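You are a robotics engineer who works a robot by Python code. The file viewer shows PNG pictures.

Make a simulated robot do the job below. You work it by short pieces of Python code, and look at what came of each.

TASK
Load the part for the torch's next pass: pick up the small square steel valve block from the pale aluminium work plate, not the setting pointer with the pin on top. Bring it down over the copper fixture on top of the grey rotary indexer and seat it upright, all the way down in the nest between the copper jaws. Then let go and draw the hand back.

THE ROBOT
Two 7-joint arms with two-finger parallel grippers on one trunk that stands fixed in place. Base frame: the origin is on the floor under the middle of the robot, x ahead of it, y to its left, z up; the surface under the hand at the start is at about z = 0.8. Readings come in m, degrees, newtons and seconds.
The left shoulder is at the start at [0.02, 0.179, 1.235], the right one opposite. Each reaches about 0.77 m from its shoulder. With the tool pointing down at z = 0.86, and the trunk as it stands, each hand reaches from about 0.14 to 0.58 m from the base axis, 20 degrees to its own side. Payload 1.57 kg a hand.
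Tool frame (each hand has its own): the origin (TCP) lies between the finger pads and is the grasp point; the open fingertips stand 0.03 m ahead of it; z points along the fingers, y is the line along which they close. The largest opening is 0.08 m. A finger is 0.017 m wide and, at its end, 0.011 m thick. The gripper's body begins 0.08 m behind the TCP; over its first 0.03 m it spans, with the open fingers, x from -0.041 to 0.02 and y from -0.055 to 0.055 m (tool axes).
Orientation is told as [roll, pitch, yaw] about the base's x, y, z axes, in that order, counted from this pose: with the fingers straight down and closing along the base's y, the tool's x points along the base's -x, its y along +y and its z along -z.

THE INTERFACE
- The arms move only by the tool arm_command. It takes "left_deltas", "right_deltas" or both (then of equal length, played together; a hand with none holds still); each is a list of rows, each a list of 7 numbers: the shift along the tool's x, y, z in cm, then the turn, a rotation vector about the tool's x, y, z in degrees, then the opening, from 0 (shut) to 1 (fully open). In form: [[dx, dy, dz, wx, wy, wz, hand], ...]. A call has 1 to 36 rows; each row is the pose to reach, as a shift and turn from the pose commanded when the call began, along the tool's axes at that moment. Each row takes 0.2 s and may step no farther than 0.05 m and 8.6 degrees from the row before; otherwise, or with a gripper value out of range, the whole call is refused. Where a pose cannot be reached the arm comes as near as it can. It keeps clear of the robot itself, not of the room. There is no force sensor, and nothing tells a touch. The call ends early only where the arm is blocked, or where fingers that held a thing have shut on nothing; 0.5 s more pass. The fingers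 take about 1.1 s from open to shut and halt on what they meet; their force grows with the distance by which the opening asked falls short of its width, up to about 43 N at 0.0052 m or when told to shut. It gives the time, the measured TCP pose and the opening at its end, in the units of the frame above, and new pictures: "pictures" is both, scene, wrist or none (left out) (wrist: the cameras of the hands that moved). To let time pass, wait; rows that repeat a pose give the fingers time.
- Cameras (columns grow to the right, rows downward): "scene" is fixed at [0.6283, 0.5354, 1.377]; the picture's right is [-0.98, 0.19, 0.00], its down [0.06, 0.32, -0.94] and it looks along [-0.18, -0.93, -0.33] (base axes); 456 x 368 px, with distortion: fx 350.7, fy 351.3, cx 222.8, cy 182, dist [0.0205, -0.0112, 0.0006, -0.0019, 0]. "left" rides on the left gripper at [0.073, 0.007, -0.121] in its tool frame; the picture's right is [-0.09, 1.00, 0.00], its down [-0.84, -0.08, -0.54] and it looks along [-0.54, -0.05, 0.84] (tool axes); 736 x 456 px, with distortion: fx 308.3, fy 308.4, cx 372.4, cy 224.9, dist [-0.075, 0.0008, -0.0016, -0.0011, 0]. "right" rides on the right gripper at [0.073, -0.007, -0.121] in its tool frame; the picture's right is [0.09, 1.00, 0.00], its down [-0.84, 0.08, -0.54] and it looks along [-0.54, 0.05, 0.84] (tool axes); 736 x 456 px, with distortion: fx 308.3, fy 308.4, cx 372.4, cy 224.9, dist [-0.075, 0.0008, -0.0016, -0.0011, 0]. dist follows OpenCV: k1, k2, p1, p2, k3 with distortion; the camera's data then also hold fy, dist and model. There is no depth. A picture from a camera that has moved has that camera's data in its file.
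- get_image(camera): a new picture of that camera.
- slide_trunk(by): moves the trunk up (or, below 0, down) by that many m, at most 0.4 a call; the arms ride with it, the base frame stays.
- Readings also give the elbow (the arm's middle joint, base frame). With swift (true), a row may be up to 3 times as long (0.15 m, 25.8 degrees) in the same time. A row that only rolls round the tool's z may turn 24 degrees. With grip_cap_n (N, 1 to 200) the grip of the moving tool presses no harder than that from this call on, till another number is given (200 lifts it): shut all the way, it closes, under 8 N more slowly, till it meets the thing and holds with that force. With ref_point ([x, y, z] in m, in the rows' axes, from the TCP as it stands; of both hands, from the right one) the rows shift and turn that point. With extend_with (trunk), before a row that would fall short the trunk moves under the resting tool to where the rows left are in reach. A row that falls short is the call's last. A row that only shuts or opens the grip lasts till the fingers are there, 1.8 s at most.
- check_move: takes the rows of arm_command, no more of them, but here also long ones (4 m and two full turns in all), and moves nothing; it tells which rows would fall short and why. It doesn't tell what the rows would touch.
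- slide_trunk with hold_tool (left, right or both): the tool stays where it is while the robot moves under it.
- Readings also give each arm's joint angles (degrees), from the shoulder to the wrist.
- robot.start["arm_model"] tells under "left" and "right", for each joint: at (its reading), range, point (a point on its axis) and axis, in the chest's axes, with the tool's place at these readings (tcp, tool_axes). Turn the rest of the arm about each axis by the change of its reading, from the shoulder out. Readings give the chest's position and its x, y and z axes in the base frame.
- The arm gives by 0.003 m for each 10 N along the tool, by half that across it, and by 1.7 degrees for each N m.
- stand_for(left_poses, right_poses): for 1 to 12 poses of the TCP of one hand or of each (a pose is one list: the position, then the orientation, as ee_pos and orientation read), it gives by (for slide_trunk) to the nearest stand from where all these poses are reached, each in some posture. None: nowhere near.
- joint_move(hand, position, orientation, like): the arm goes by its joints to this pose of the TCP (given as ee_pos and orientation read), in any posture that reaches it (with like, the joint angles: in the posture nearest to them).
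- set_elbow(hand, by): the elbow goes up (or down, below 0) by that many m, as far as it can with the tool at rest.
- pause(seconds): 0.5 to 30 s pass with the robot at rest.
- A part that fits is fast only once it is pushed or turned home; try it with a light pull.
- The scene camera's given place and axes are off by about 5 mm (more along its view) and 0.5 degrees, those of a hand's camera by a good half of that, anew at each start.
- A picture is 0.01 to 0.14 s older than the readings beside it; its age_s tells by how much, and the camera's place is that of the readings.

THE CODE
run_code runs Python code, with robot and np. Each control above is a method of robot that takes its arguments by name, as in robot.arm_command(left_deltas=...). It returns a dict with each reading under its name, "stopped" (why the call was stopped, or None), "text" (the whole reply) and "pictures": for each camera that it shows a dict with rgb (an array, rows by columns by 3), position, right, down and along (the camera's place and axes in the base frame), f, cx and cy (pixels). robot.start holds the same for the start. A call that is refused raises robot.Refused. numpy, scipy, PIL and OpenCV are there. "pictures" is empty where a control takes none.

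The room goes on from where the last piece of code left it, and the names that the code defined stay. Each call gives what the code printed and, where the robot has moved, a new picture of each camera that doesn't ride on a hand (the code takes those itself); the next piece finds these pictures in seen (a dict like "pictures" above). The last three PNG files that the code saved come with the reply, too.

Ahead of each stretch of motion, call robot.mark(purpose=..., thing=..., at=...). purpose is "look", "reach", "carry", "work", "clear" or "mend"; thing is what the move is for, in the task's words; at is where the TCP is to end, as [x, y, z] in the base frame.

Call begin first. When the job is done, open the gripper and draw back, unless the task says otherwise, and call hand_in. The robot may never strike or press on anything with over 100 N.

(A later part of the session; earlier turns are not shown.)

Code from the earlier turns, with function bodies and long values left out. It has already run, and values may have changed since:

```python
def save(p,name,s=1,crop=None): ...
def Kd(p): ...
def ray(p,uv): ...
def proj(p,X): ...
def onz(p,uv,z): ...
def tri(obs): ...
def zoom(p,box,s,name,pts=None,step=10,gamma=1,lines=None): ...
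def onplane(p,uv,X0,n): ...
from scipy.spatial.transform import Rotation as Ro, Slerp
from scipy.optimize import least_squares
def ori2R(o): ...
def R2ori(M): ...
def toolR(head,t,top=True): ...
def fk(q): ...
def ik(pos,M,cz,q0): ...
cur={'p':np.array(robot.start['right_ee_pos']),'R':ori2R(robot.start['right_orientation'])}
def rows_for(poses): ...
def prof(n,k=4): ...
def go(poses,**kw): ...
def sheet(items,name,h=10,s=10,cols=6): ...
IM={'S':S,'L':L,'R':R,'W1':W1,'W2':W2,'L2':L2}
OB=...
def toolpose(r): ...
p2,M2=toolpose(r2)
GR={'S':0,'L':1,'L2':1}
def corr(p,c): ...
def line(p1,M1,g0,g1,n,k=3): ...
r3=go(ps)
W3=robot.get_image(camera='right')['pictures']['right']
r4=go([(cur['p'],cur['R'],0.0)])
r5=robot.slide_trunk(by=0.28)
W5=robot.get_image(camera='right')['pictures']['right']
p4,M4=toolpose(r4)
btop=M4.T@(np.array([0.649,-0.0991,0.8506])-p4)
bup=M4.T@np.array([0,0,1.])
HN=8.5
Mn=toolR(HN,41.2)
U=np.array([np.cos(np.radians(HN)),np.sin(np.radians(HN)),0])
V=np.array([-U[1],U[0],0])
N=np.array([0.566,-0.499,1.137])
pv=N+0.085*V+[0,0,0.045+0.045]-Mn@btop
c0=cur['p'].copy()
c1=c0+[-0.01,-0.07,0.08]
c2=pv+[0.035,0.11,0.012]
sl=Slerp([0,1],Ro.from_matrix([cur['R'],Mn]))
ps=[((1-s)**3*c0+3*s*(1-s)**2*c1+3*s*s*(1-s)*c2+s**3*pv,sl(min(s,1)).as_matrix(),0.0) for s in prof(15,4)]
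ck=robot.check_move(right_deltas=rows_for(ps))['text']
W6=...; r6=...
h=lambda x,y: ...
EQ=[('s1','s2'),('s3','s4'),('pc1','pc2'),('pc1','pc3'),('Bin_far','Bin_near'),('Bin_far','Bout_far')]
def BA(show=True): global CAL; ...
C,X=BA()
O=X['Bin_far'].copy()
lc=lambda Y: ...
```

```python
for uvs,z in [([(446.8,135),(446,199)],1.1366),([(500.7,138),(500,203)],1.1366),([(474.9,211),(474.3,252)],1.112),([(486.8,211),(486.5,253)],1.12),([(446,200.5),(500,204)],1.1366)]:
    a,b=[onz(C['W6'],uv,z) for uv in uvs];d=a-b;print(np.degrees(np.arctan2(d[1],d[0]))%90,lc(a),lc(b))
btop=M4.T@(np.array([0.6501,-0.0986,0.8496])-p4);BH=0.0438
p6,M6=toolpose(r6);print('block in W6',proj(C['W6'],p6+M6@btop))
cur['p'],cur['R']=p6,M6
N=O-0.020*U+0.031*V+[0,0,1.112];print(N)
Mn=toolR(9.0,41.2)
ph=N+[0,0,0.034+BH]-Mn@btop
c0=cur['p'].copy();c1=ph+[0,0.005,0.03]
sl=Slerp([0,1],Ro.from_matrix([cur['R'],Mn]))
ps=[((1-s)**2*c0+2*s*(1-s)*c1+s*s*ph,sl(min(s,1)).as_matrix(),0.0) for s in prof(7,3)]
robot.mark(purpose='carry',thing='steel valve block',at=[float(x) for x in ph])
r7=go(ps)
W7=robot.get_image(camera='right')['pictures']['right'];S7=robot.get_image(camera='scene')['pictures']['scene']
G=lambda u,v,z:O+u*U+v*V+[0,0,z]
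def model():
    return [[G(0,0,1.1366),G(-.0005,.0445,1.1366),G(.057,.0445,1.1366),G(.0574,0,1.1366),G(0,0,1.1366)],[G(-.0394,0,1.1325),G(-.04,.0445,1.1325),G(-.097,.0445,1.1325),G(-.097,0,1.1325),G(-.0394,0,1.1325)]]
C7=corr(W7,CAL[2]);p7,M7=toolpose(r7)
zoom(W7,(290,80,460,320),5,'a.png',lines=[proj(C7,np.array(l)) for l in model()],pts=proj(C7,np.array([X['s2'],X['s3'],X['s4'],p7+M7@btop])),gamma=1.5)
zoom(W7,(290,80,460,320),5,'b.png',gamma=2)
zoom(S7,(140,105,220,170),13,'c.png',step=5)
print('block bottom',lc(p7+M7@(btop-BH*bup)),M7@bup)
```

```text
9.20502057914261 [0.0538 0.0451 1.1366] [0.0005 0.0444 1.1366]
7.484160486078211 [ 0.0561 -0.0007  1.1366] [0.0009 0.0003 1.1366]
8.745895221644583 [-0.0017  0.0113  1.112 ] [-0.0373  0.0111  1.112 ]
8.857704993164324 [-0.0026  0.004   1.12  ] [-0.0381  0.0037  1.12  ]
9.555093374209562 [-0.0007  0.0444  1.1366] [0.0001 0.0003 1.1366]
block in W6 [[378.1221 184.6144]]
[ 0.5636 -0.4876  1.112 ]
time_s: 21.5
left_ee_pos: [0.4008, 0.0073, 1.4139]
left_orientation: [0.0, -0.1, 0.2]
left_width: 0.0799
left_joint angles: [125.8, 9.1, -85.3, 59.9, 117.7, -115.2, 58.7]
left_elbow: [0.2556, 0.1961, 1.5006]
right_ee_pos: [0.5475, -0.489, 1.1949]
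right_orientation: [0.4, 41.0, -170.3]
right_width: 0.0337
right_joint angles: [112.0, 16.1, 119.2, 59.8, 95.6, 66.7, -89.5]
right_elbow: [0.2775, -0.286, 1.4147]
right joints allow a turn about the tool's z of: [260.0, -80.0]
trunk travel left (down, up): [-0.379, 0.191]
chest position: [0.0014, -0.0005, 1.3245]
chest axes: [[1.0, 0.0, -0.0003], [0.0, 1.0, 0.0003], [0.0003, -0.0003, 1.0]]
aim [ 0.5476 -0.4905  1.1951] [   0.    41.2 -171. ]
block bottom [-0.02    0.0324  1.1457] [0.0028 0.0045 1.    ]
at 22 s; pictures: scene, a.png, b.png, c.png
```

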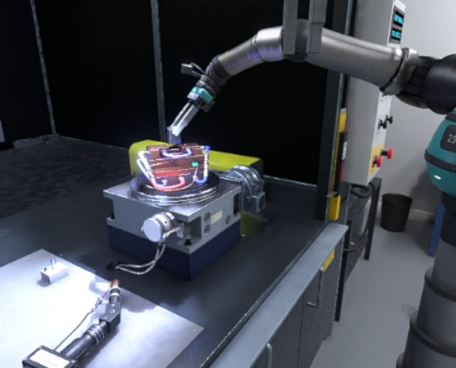

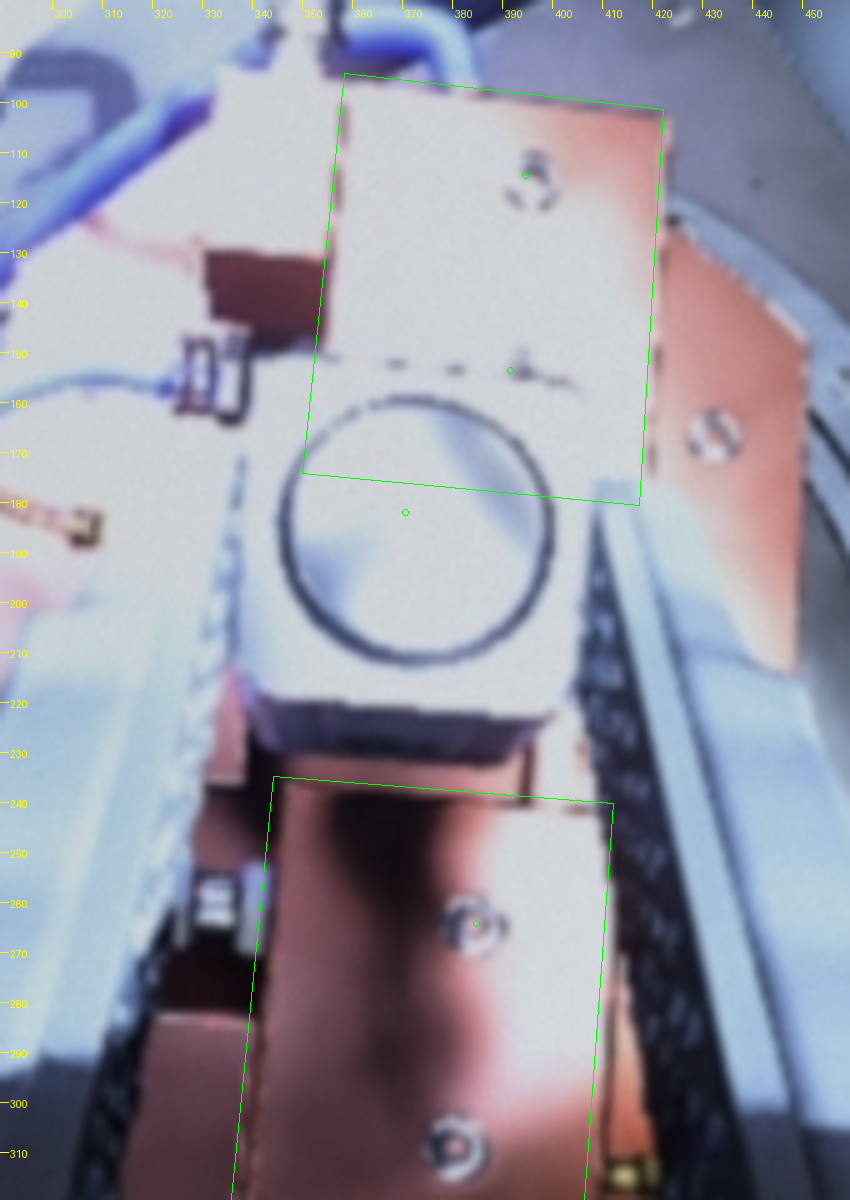

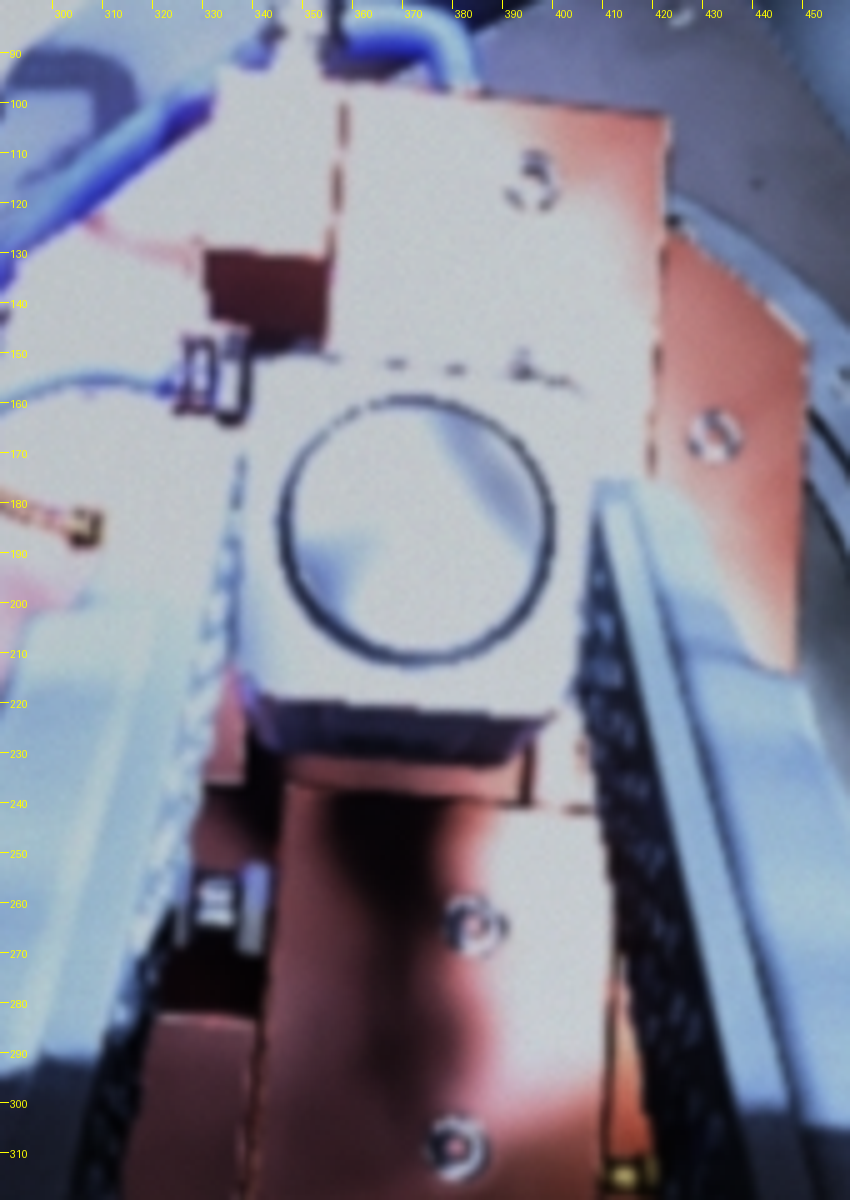

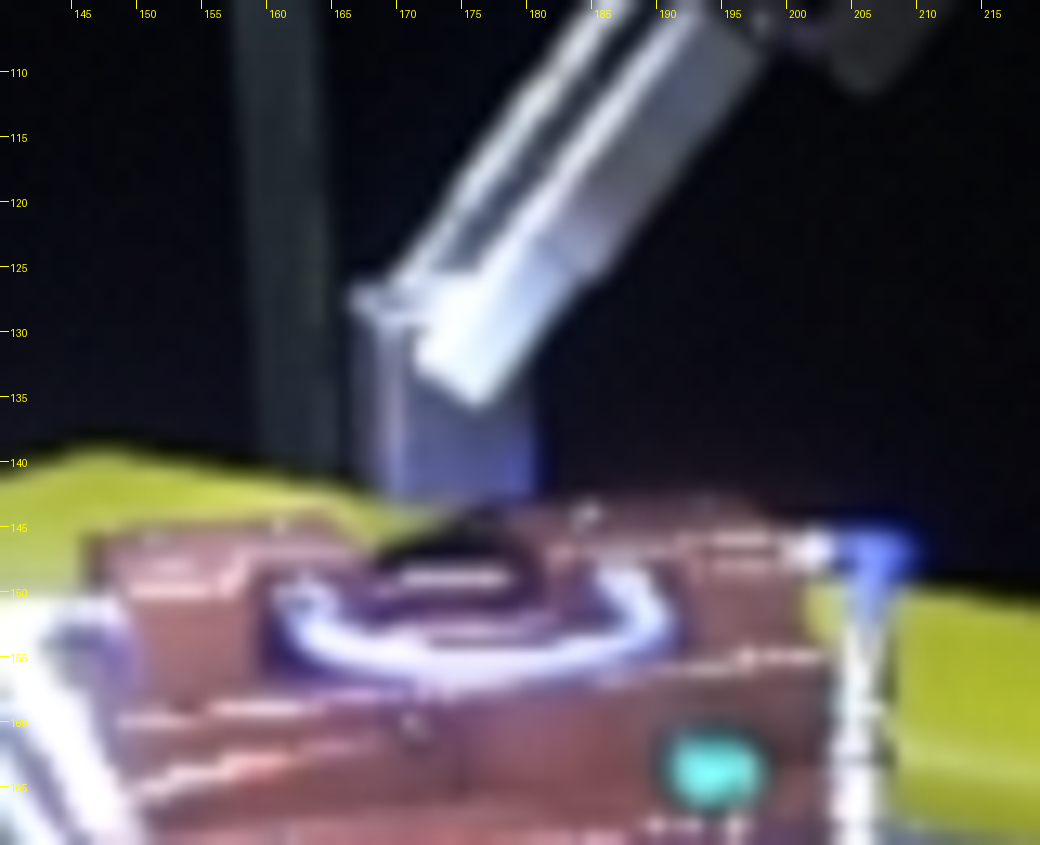

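```python
IM['W7']=W7
OB['s1']['W7']=(381,309);OB['s2']['W7']=(384.3,264.8);OB['s4']['W7']=(395.6,115.7);OB['Bout_far']['W7']=(423.7,102.2)
OB['sideB']={'W6':(425,161.3),'L':(84,292),'R':(353,283.3),'W7':(330,129)}
C,X=BA(False)
c7=C['W7'];dist=np.linalg.norm(X['blk']-C['W3']['position']);o,v=ray(c7,(372.7,185.3));Bt=o+dist*v;print('block top',lc(Bt))
BH=X['blk'][2]-X['pc1'][2];print(BH)
zoom(W7,(320,205,420,255),14,'a.png',step=5,gamma=1.2)
for nm,uvs,z in [('jawA edge',[(346.5,236.3),(390,239.8),(412,241.7)],1.1328),('blk bottom edge',[(346,229.8),(386,232.8)],Bt[2]-BH),('blk top edge',[(345,219.3),(394,223)],Bt[2]-.0005),('rail tops inner',[(338.5,233),(396.5,236)],1.120),('rail floor',[(393.5,236)],1.112),('near rail outer',[(330,233)],1.12)]:
    print(nm,[lc(onz(c7,uv,z)) for uv in uvs])
for nm,w,r in [('3',W3,r3),('6',W6,r6),('7',W7,r7)]:
    p,M=toolpose(r);print(nm,M.T@(w['position']-p),M.T@w['right'],M.T@w['along'])
B3=np.stack([C['W3'][k] for k in('right','down','along')],1);B7=np.stack([c7[k] for k in('right','down','along')],1)
print('block rot',Ro.from_matrix(B7@B3.T).as_euler('zyx',degrees=True)+[45.3,0,0])
```

```text
[[-0.0005 -0.0042  0.0057 -0.0024  0.0088  0.0018]
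 [ 0.001   0.0019  0.0003 -0.0017  0.0044  0.006 ]
 [-0.0002  0.0011  0.0035  0.0034 -0.0002 -0.    ]] 0.5517135043194998
bolt [ 0.7373 -0.1459  0.8528] 
scr1 [ 0.7496 -0.13    0.8514] 
tscr [ 0.6456 -0.2424  0.8012] 
pscr [ 0.5608 -0.1038  0.8075] 
pc1 [ 0.5402 -0.1034  0.8059] 
pc2 [ 0.9916 -0.5575  0.8061] 
pc3 [0.8714 0.2279 0.806 ] 
pin [ 0.9095 -0.3833  0.8764] 
s1 [ 0.502  -0.5105  1.1347] 
s2 [ 0.5293 -0.5065  1.1347] 
s3 [ 0.601  -0.4948  1.1382] 
s4 [ 0.6287 -0.4907  1.1382] 
green [ 0.5094 -0.4417  1.0908] 
blk [ 0.6503 -0.0988  0.8498] 
Bin_far [ 0.5878 -0.5155  1.1368] 
Bin_near [ 0.5804 -0.4716  1.1369] 
Bout_far [ 0.6447 -0.5077  1.1369] 
Ain_far [ 0.5488 -0.5215  1.1326] 
sideB [ 0.6088 -0.4499  1.1353] 
block top [-0.0215  0.0319  1.1912]
0.04385231056982175
jawA edge [array([-0.0406,  0.0433,  1.1328]), array([-0.0402,  0.015 ,  1.1328]), array([-0.0401,  0.0004,  1.1328])]
blk bottom edge [array([-0.0382,  0.0436,  1.1474]), array([-0.0377,  0.0194,  1.1474])]
blk top edge [array([-0.0388,  0.0432,  1.1907]), array([-0.0383,  0.0204,  1.1907])]
rail tops inner [array([-0.0375,  0.0493,  1.12  ]), array([-0.0358,  0.0092,  1.12  ])]
rail floor [array([-0.035 ,  0.0102,  1.112 ])]
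near rail outer [array([-0.038 ,  0.0551,  1.12  ])]
3 [ 0.0748 -0.0062 -0.1191] [0.0924 0.9957 0.0004] [-0.5409  0.0498  0.8396]
6 [ 0.074  -0.0091 -0.1206] [0.0949 0.9955 0.0021] [-0.5411  0.0498  0.8396]
7 [ 0.0736 -0.0056 -0.122 ] [ 0.0927  0.9957 -0.0008] [-0.5405  0.051   0.8398]
block rot [ 9.1227  0.0871 -0.37  ]
at 22 s; pictures: a.png
```

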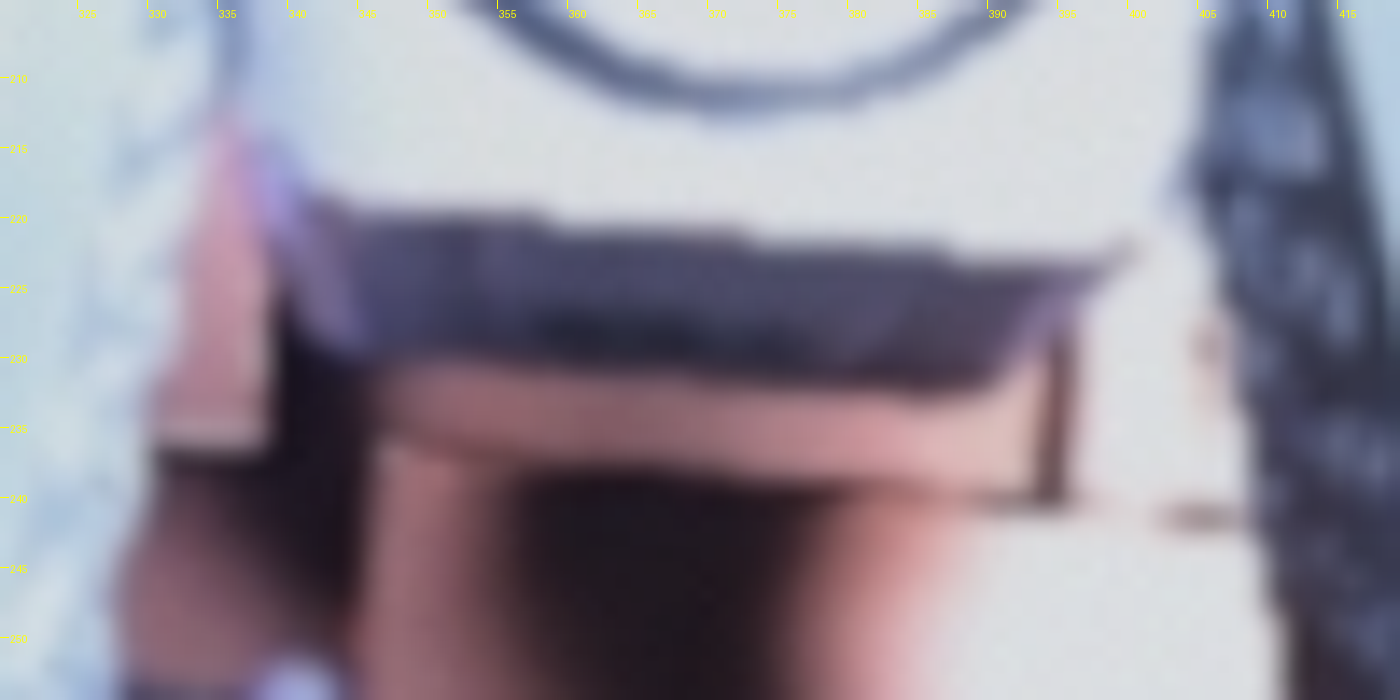

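```python
pd=cur['p']+0.0009*U-0.0019*V+[0,0,-0.021]
c0=cur['p'].copy();c1=np.r_[pd[:2],c0[2]-0.003]
ps=[((1-s)**2*c0+2*s*(1-s)*c1+s*s*pd,cur['R'],0.0) for s in prof(5,2)]
robot.mark(purpose='carry',thing='steel valve block',at=[float(pd[0]),float(pd[1]),1.160])
r8=go(ps)
W8=robot.get_image(camera='right')['pictures']['right'];S8=robot.get_image(camera='scene')['pictures']['scene']
C8=corr(W8,CAL[2])
zoom(W8,(290,60,460,320),5,'a.png',pts=proj(C8,np.array([X['s1'],X['s2'],X['s3'],X['s4']])),gamma=1.8)
zoom(W8,(320,205,420,255),14,'b.png',step=5,gamma=1.0)
zoom(S8,(140,105,220,170),13,'c.png',step=5)
o,v=ray(C8,(372.7,185.3));print(lc(o+dist*v))
```

```text
time_s: 22.9
left_ee_pos: [0.4007, 0.0074, 1.4139]
left_orientation: [0.0, -0.1, 0.1]
left_width: 0.0799
left_joint angles: [125.8, 9.1, -85.3, 59.9, 117.7, -115.2, 58.7]
left_elbow: [0.2556, 0.1961, 1.5006]
right_ee_pos: [0.5493, -0.49, 1.1742]
right_orientation: [0.4, 41.0, -170.4]
right_width: 0.0337
right_joint angles: [109.6, 16.9, 120.8, 59.2, 97.1, 65.3, -91.0]
right_elbow: [0.2804, -0.2887, 1.4045]
right joints allow a turn about the tool's z of: [260.0, -80.0]
trunk travel left (down, up): [-0.379, 0.191]
chest position: [0.0013, -0.0005, 1.3245]
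chest axes: [[1.0, 0.0, -0.0003], [0.0, 1.0, 0.0002], [0.0003, -0.0002, 1.0]]
aim [ 0.5487 -0.4922  1.1741] [   0.    41.2 -171. ]
[-0.0185  0.0313  1.1691]
at 23 s; pictures: scene, a.png, b.png, c.png
```

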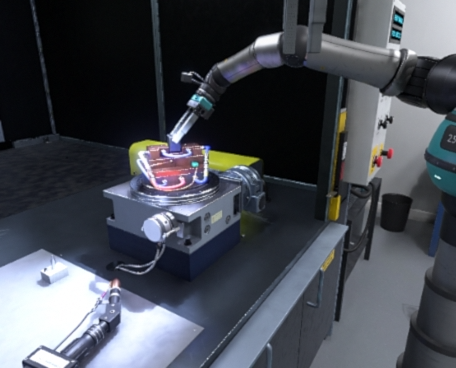

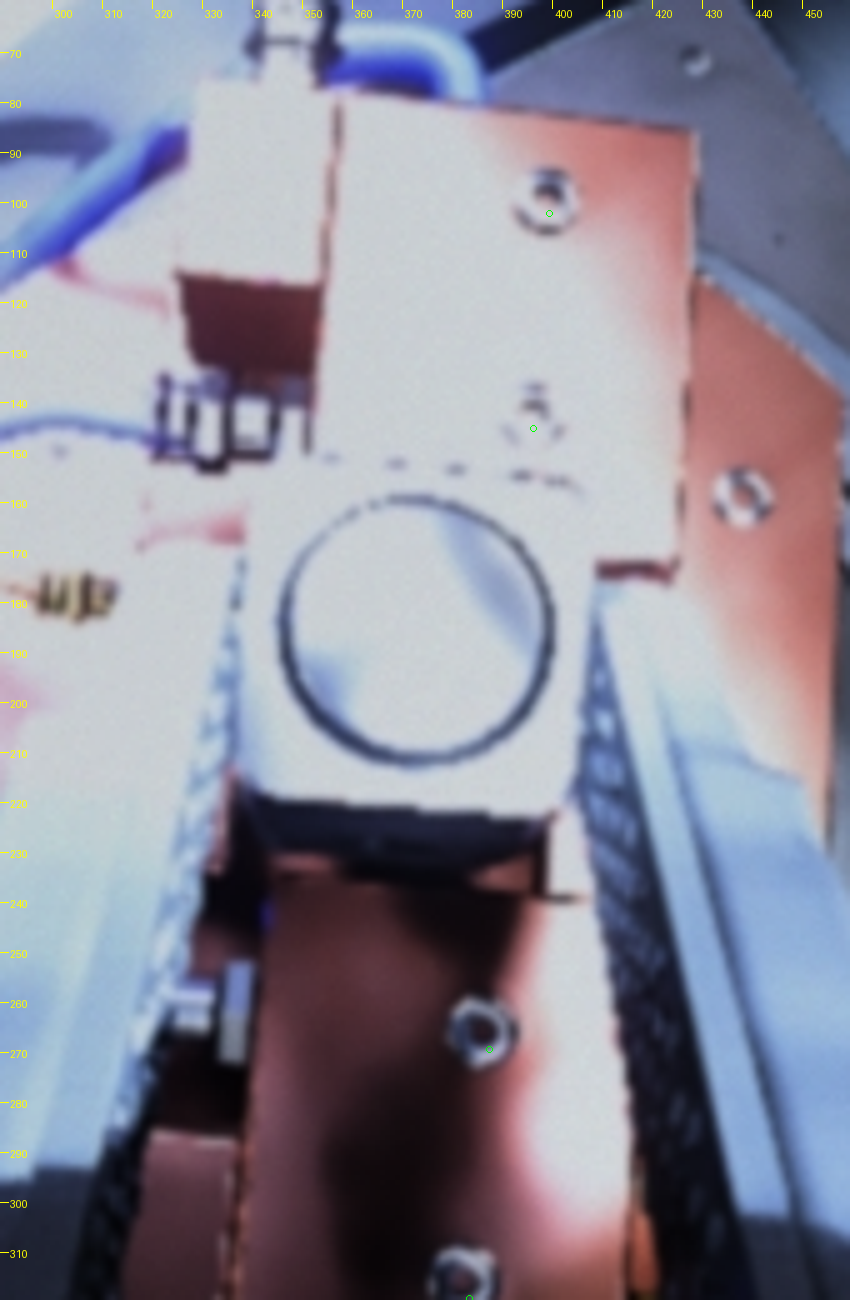

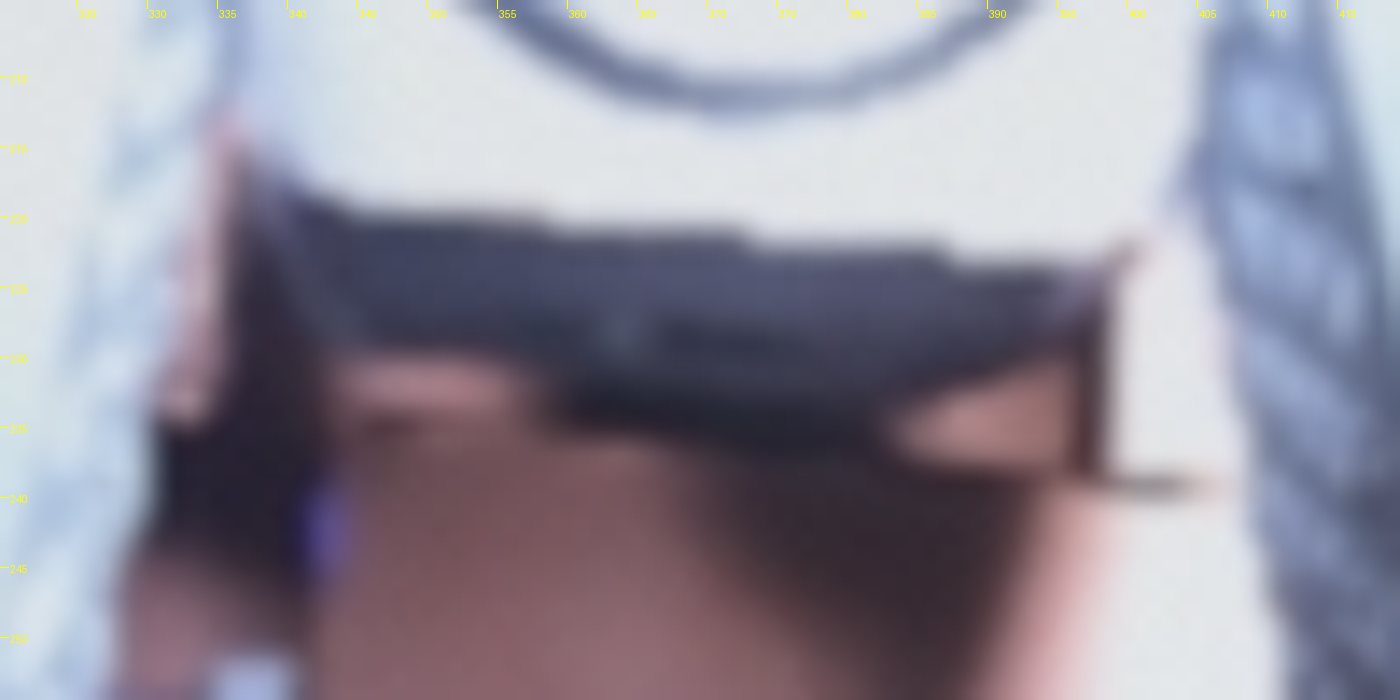

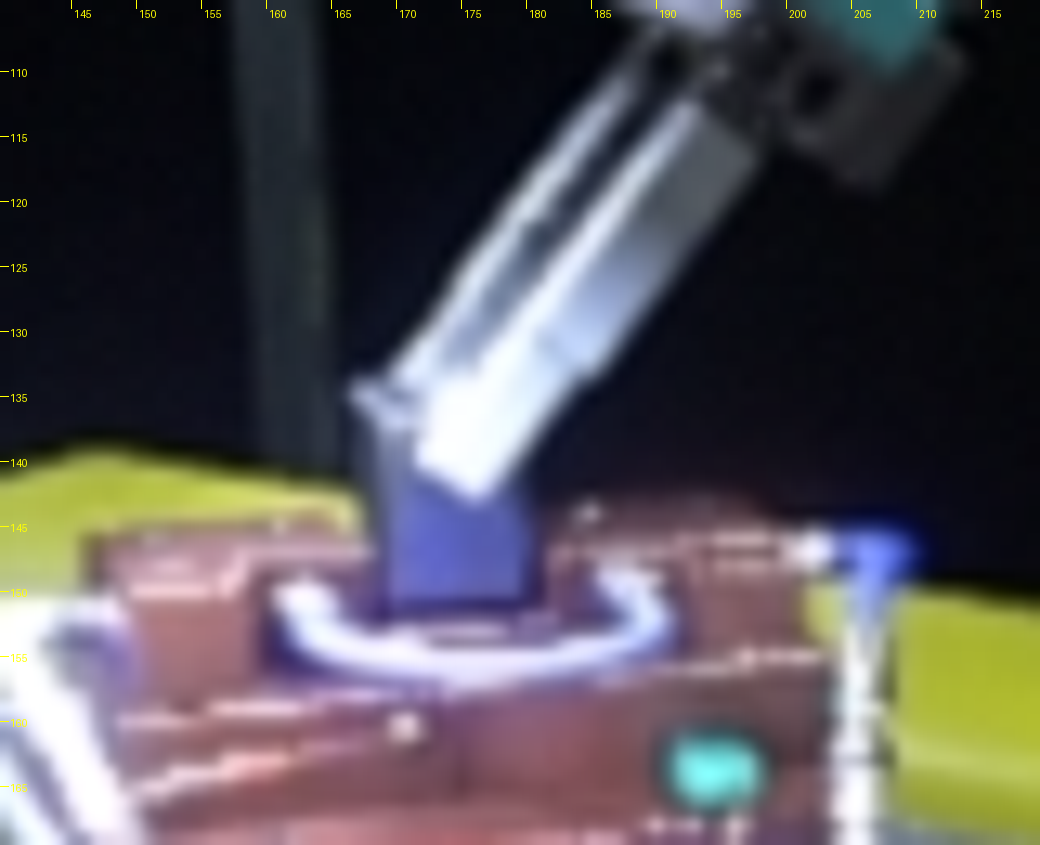

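```python
def relocate(W,obs):
    c=corr(W,CAL[2]);XX=np.array([X[k] for k in obs]);UV=np.array(list(obs.values()))
    s=least_squares(lambda x:np.r_[((proj(corr(c,x),XX)-UV)/.4).ravel(),x/([.002]*3+[.0015]*3)],np.zeros(6),x_scale=.001);print(s.x,np.abs(s.fun).max());return corr(c,s.x)
c8=relocate(W8,{'s1':(382.4,315.8),'s2':(385.8,265.8),'s4':(398.8,99.8),'Bout_far':(429.7,85.3),'sideB':(325,113.8)})
o,v=ray(c8,(372.7,185.3));Bt=o+dist*v;print('top',lc(Bt),'bottom z',Bt[2]-BH)
for nm,uvs,z in [('jawA edge',[(346,234.3),(390,238)],1.1328),('blk bottom edge',[(346,229.8),(386,232.8)],Bt[2]-BH),('rail tops inner',[(335.3,230),(398.8,233)],1.120)]:
    print(nm,[lc(onz(c8,uv,z)) for uv in uvs])
```

```text
[ 0.0006  0.0019 -0.0004  0.      0.0003 -0.0011] 1.4413693798917748
top [-0.0204  0.0305  1.1692] bottom z 1.1253839496334423
jawA edge [array([-0.0406,  0.0419,  1.1328]), array([-0.0404,  0.0164,  1.1328])]
blk bottom edge [array([-0.0371,  0.0424,  1.1254]), array([-0.0366,  0.0182,  1.1254])]
rail tops inner [array([-0.0372,  0.0491,  1.12  ]), array([-0.0353,  0.0097,  1.12  ])]
at 23 s; pictures: none, as the robot has not moved
```

```python
pe=cur['p']-0.0007*V+[0,0,-0.016]
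robot.mark(purpose='carry',thing='steel valve block',at=[float(x) for x in pe])
r9=go(line(pe,cur['R'],0.0,0.0,5,2))
W9=robot.get_image(camera='right')['pictures']['right'];S9=robot.get_image(camera='scene')['pictures']['scene']
C9=corr(W9,CAL[2])
zoom(W9,(290,55,460,335),5,'a.png',pts=proj(C9,np.array([X['s1'],X['s2'],X['s3'],X['s4']])),gamma=1.8)
zoom(W9,(320,205,420,255),14,'b.png',step=5,gamma=.8)
zoom(S9,(140,105,220,170),13,'c.png',step=5)
o,v=ray(C9,(372.7,185.3));print(lc(o+dist*v))
```

```text
time_s: 24.2
left_ee_pos: [0.4004, 0.0077, 1.414]
left_orientation: [0.0, -0.1, 0.1]
left_width: 0.0799
left_joint angles: [125.8, 9.1, -85.3, 59.9, 117.7, -115.2, 58.7]
left_elbow: [0.2556, 0.1961, 1.5006]
right_ee_pos: [0.55, -0.4926, 1.1596]
right_orientation: [0.2, 41.2, -170.4]
right_width: 0.0337
right_joint angles: [107.9, 17.7, 121.9, 58.7, 98.4, 64.4, -92.3]
right_elbow: [0.2827, -0.2915, 1.3958]
right joints allow a turn about the tool's z of: [260.0, -80.0]
trunk travel left (down, up): [-0.379, 0.191]
chest position: [0.0011, -0.0002, 1.3246]
chest axes: [[1.0, 0.0, -0.0001], [0.0, 1.0, 0.0], [0.0001, 0.0, 1.0]]
aim [ 0.5488 -0.4929  1.1581] [   0.    41.2 -171. ]
[-0.0193  0.0299  1.1551]
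at 24 s; pictures: scene, a.png, b.png, c.png
```

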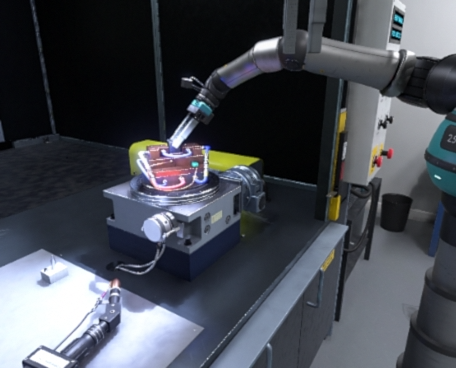

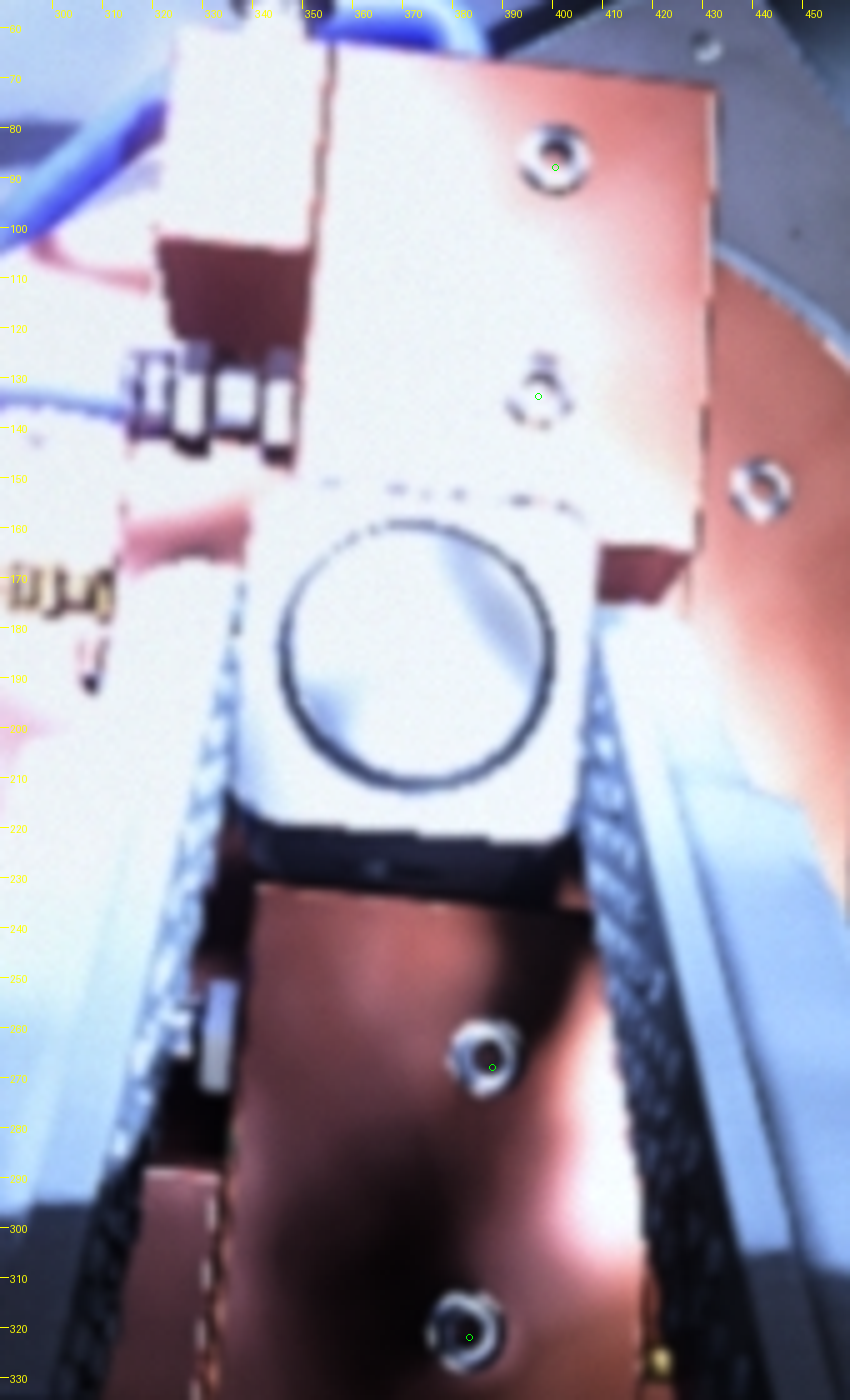

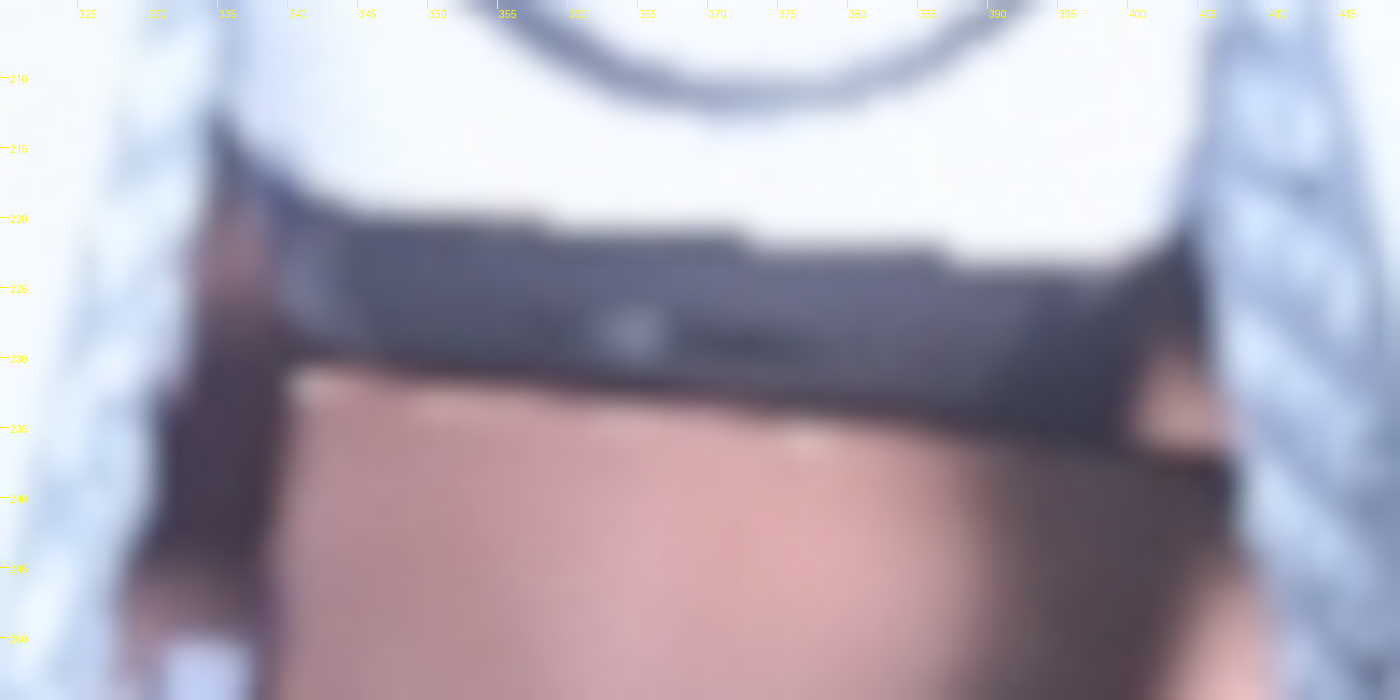

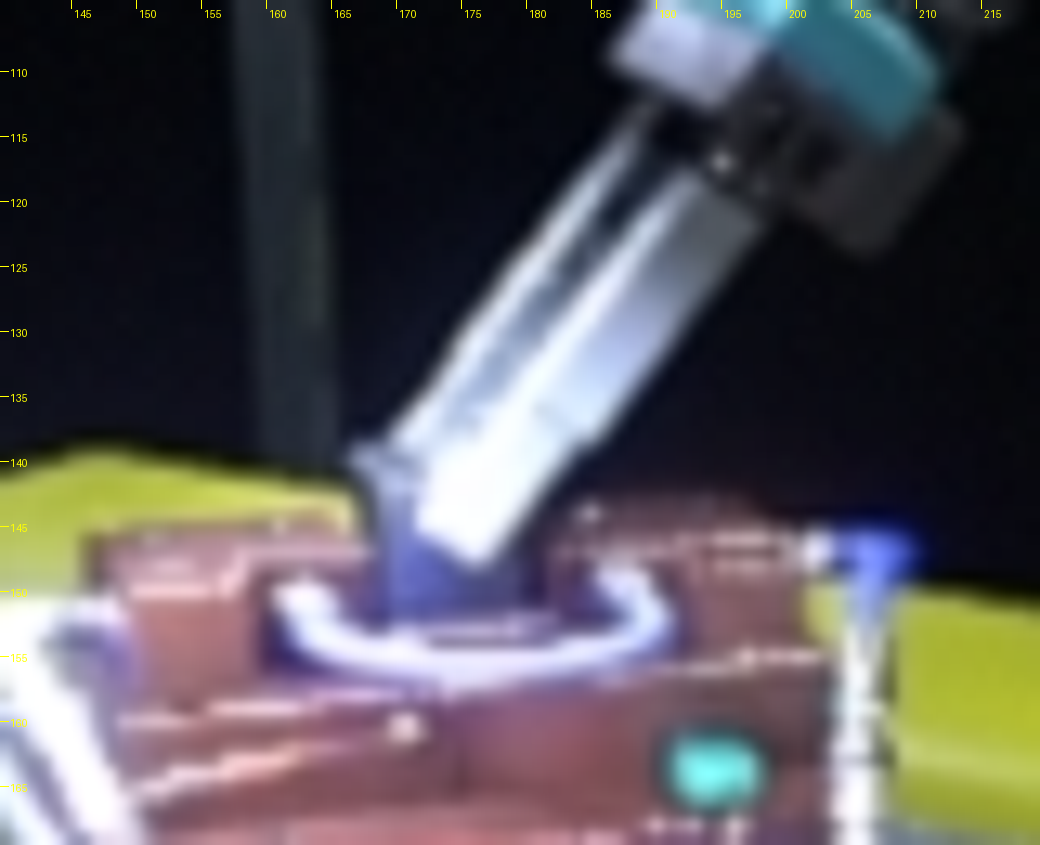

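```python
pr=cur['p']-0.11*U+[0,0,0.15]
robot.mark(purpose='clear',thing='steel valve block',at=[float(x) for x in pr])
r10=go([(cur['p'],cur['R'],0.7)],pictures='wrist');W10=r10['pictures']['right']
if r10['right_width']>0.05:
    c0=cur['p'].copy();c1=c0-0.025*U+[0,0,0.07]
    ps=[((1-s)**2*c0+2*s*(1-s)*c1+s*s*pr,cur['R'],float(np.clip(0.7+0.5*(s-.3),.7,1))) for s in prof(9,3)]
    r11=go(ps)
W11=robot.get_image(camera='right')['pictures']['right'];S11=robot.get_image(camera='scene')['pictures']['scene'];L11=robot.get_image(camera='left')['pictures']['left']
save(W11,'a.png',2)
CL=corr(L11,CAL[1]);c=proj(CL,N+[0,0,.02])[0].astype(int);zoom(L11,(c[0]-50,c[1]-45,c[0]+50,c[1]+45),11,'b.png',step=5)
zoom(S11,(140,115,220,180),13,'c.png',step=5)
```

```text
time_s: 25.0
left_ee_pos: [0.4003, 0.0077, 1.414]
left_orientation: [0.0, -0.1, 0.1]
left_width: 0.0799
left_joint angles: [125.8, 9.1, -85.3, 59.9, 117.7, -115.2, 58.7]
left_elbow: [0.2556, 0.1961, 1.5006]
right_ee_pos: [0.5499, -0.4928, 1.1596]
right_orientation: [0.3, 41.2, -170.6]
right_width: 0.0556
right_joint angles: [107.9, 17.7, 121.9, 58.6, 98.4, 64.4, -92.2]
right_elbow: [0.2828, -0.2906, 1.3944]
right joints allow a turn about the tool's z of: [260.0, -80.0]
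trunk travel left (down, up): [-0.379, 0.191]
chest position: [0.001, -0.0002, 1.3245]
chest axes: [[1.0, 0.0, 0.0], [0.0, 1.0, 0.0], [0.0, 0.0, 1.0]]
aim [ 0.5488 -0.4929  1.1581] [   0.    41.2 -171. ]
time_s: 27.4
left_ee_pos: [0.4004, 0.0076, 1.4139]
left_orientation: [0.0, -0.1, 0.1]
left_width: 0.0799
left_joint angles: [125.8, 9.0, -85.3, 59.6, 117.7, -115.4, 58.6]
left_elbow: [0.2564, 0.1965, 1.4982]
right_ee_pos: [0.4405, -0.5075, 1.309]
right_orientation: [0.3, 41.0, -170.7]
right_width: 0.0797
right_joint angles: [131.8, 13.1, 106.9, 77.2, 85.0, 79.4, -96.5]
right_elbow: [0.2299, -0.272, 1.5015]
right joints allow a turn about the tool's z of: [260.0, -70.0]
trunk travel left (down, up): [-0.379, 0.191]
chest position: [0.0005, 0.0, 1.3248]
chest axes: [[1.0, 0.0, -0.0001], [0.0, 1.0, 0.0], [0.0001, 0.0, 1.0]]
aim [ 0.44   -0.5092  1.3081] [   0.    41.2 -171. ]
at 27 s; pictures: scene, a.png, b.png, c.png
```

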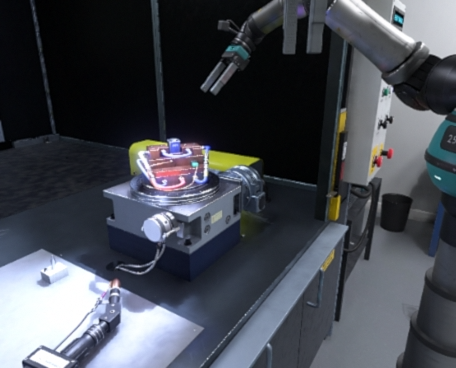

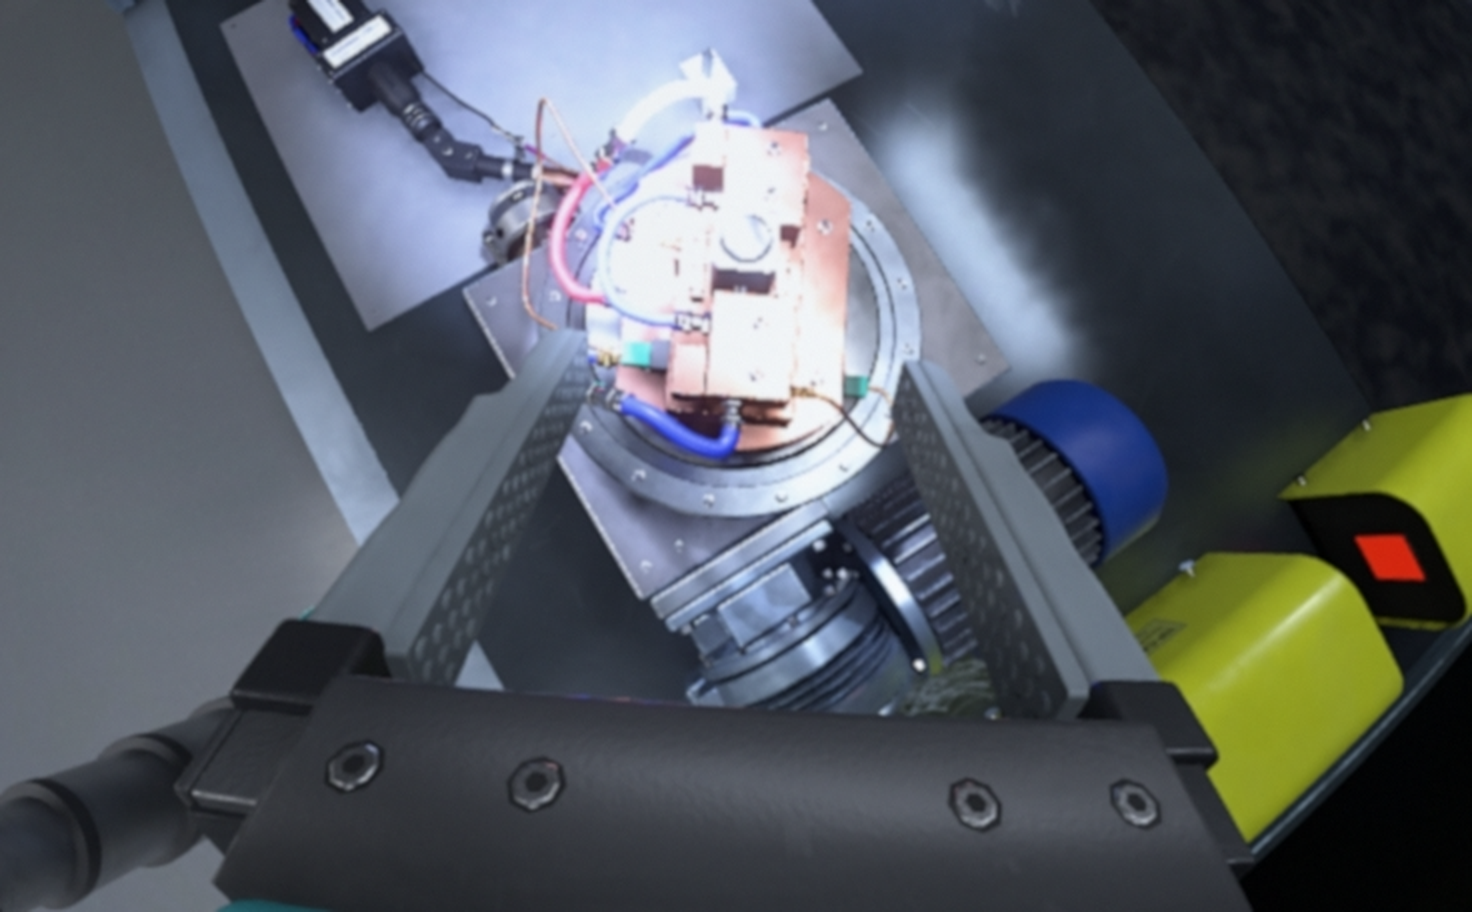

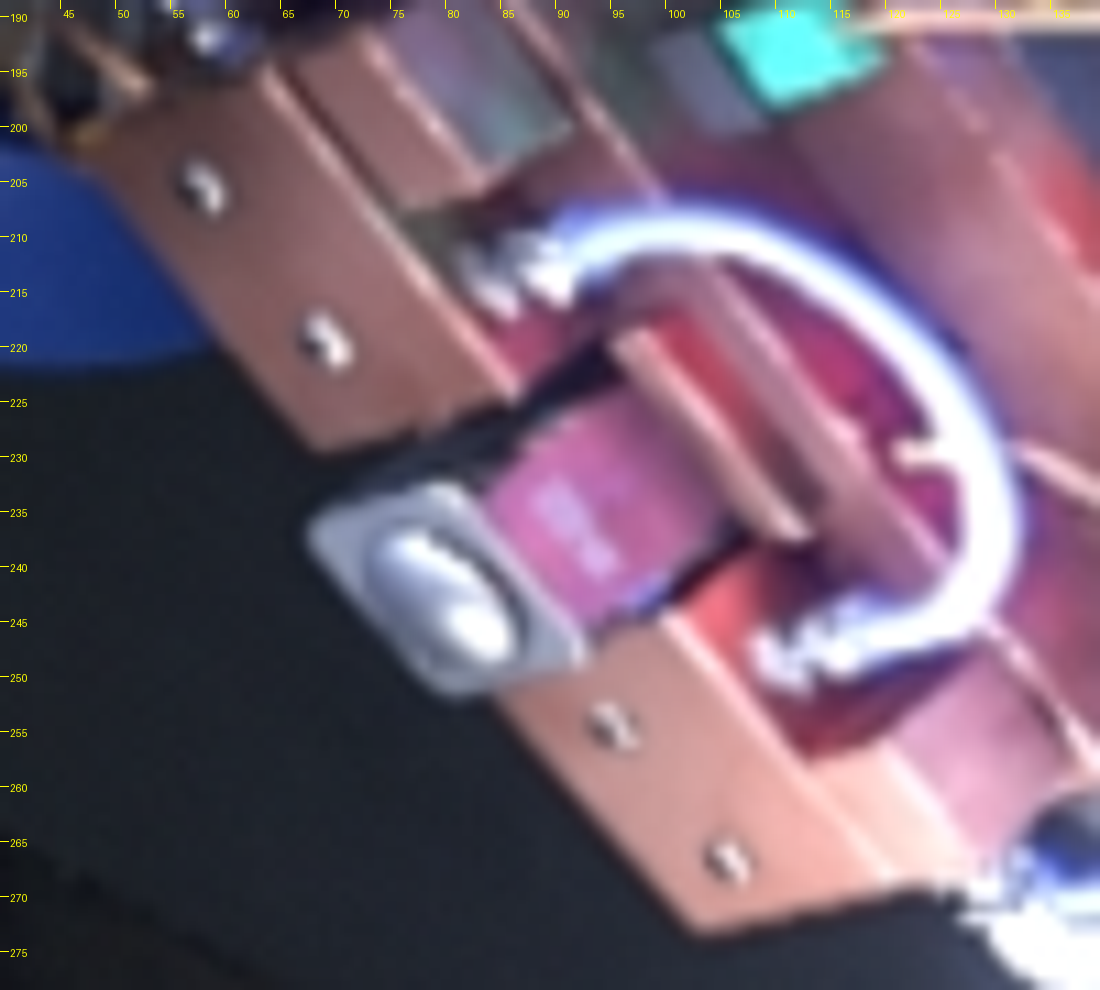

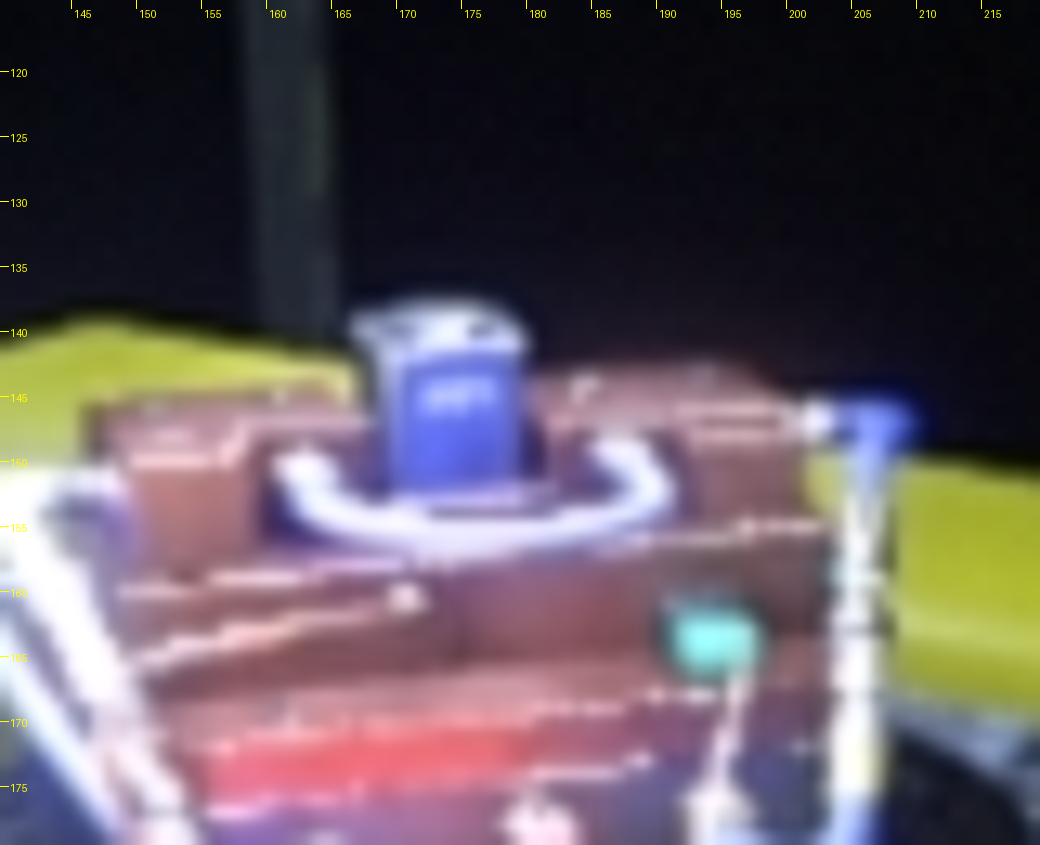

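```python
Y,e=tri([(corr(W11,CAL[2]),(372,118.5)),(CL,(80,242.3)),(C['S'],(173.2,140.3))]);print(lc(Y),e,'foot z',Y[2]-BH)
print('pointer now',proj(corr(W11,CAL[2]),X['pin']))
zoom(W10,(290,130,460,270),6,'a.png',gamma=1.5)
```

```text
[-0.019   0.029   1.1532] [0.0011, 0.0017, 0.0013] foot z 1.109312268388316
pointer now [[352.376   24.8378]]
at 27 s; pictures: a.png
```

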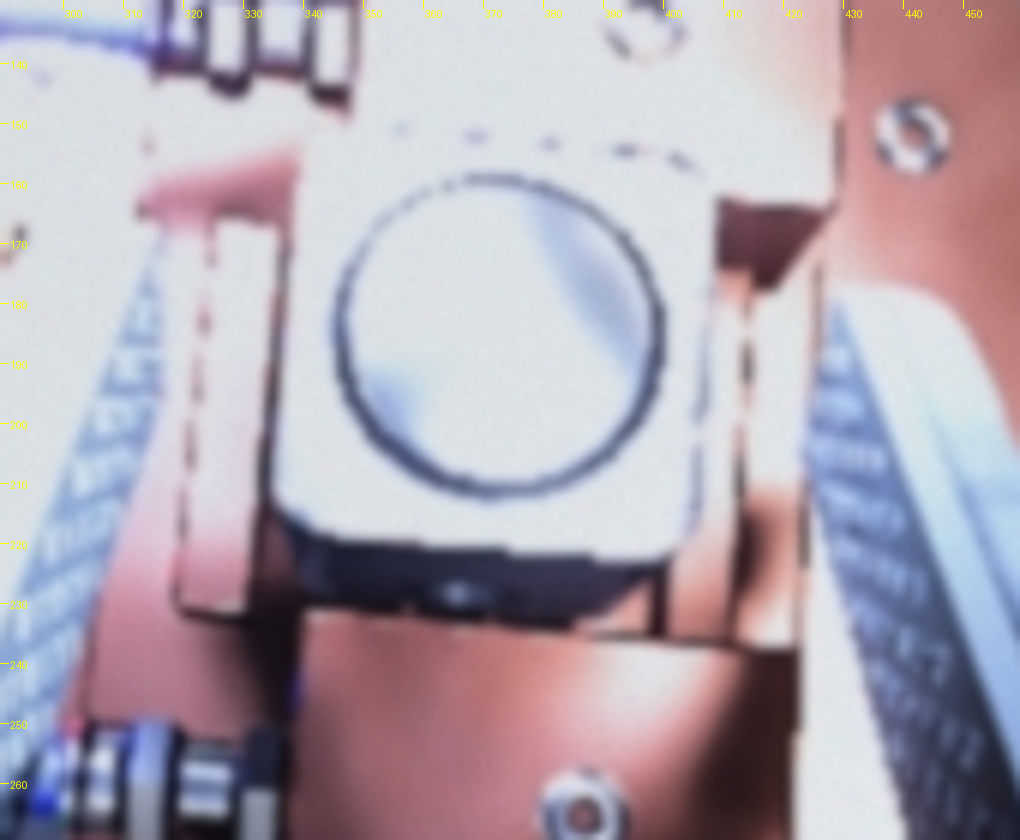

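Request:
hand_in()

```text
Handed in.
```

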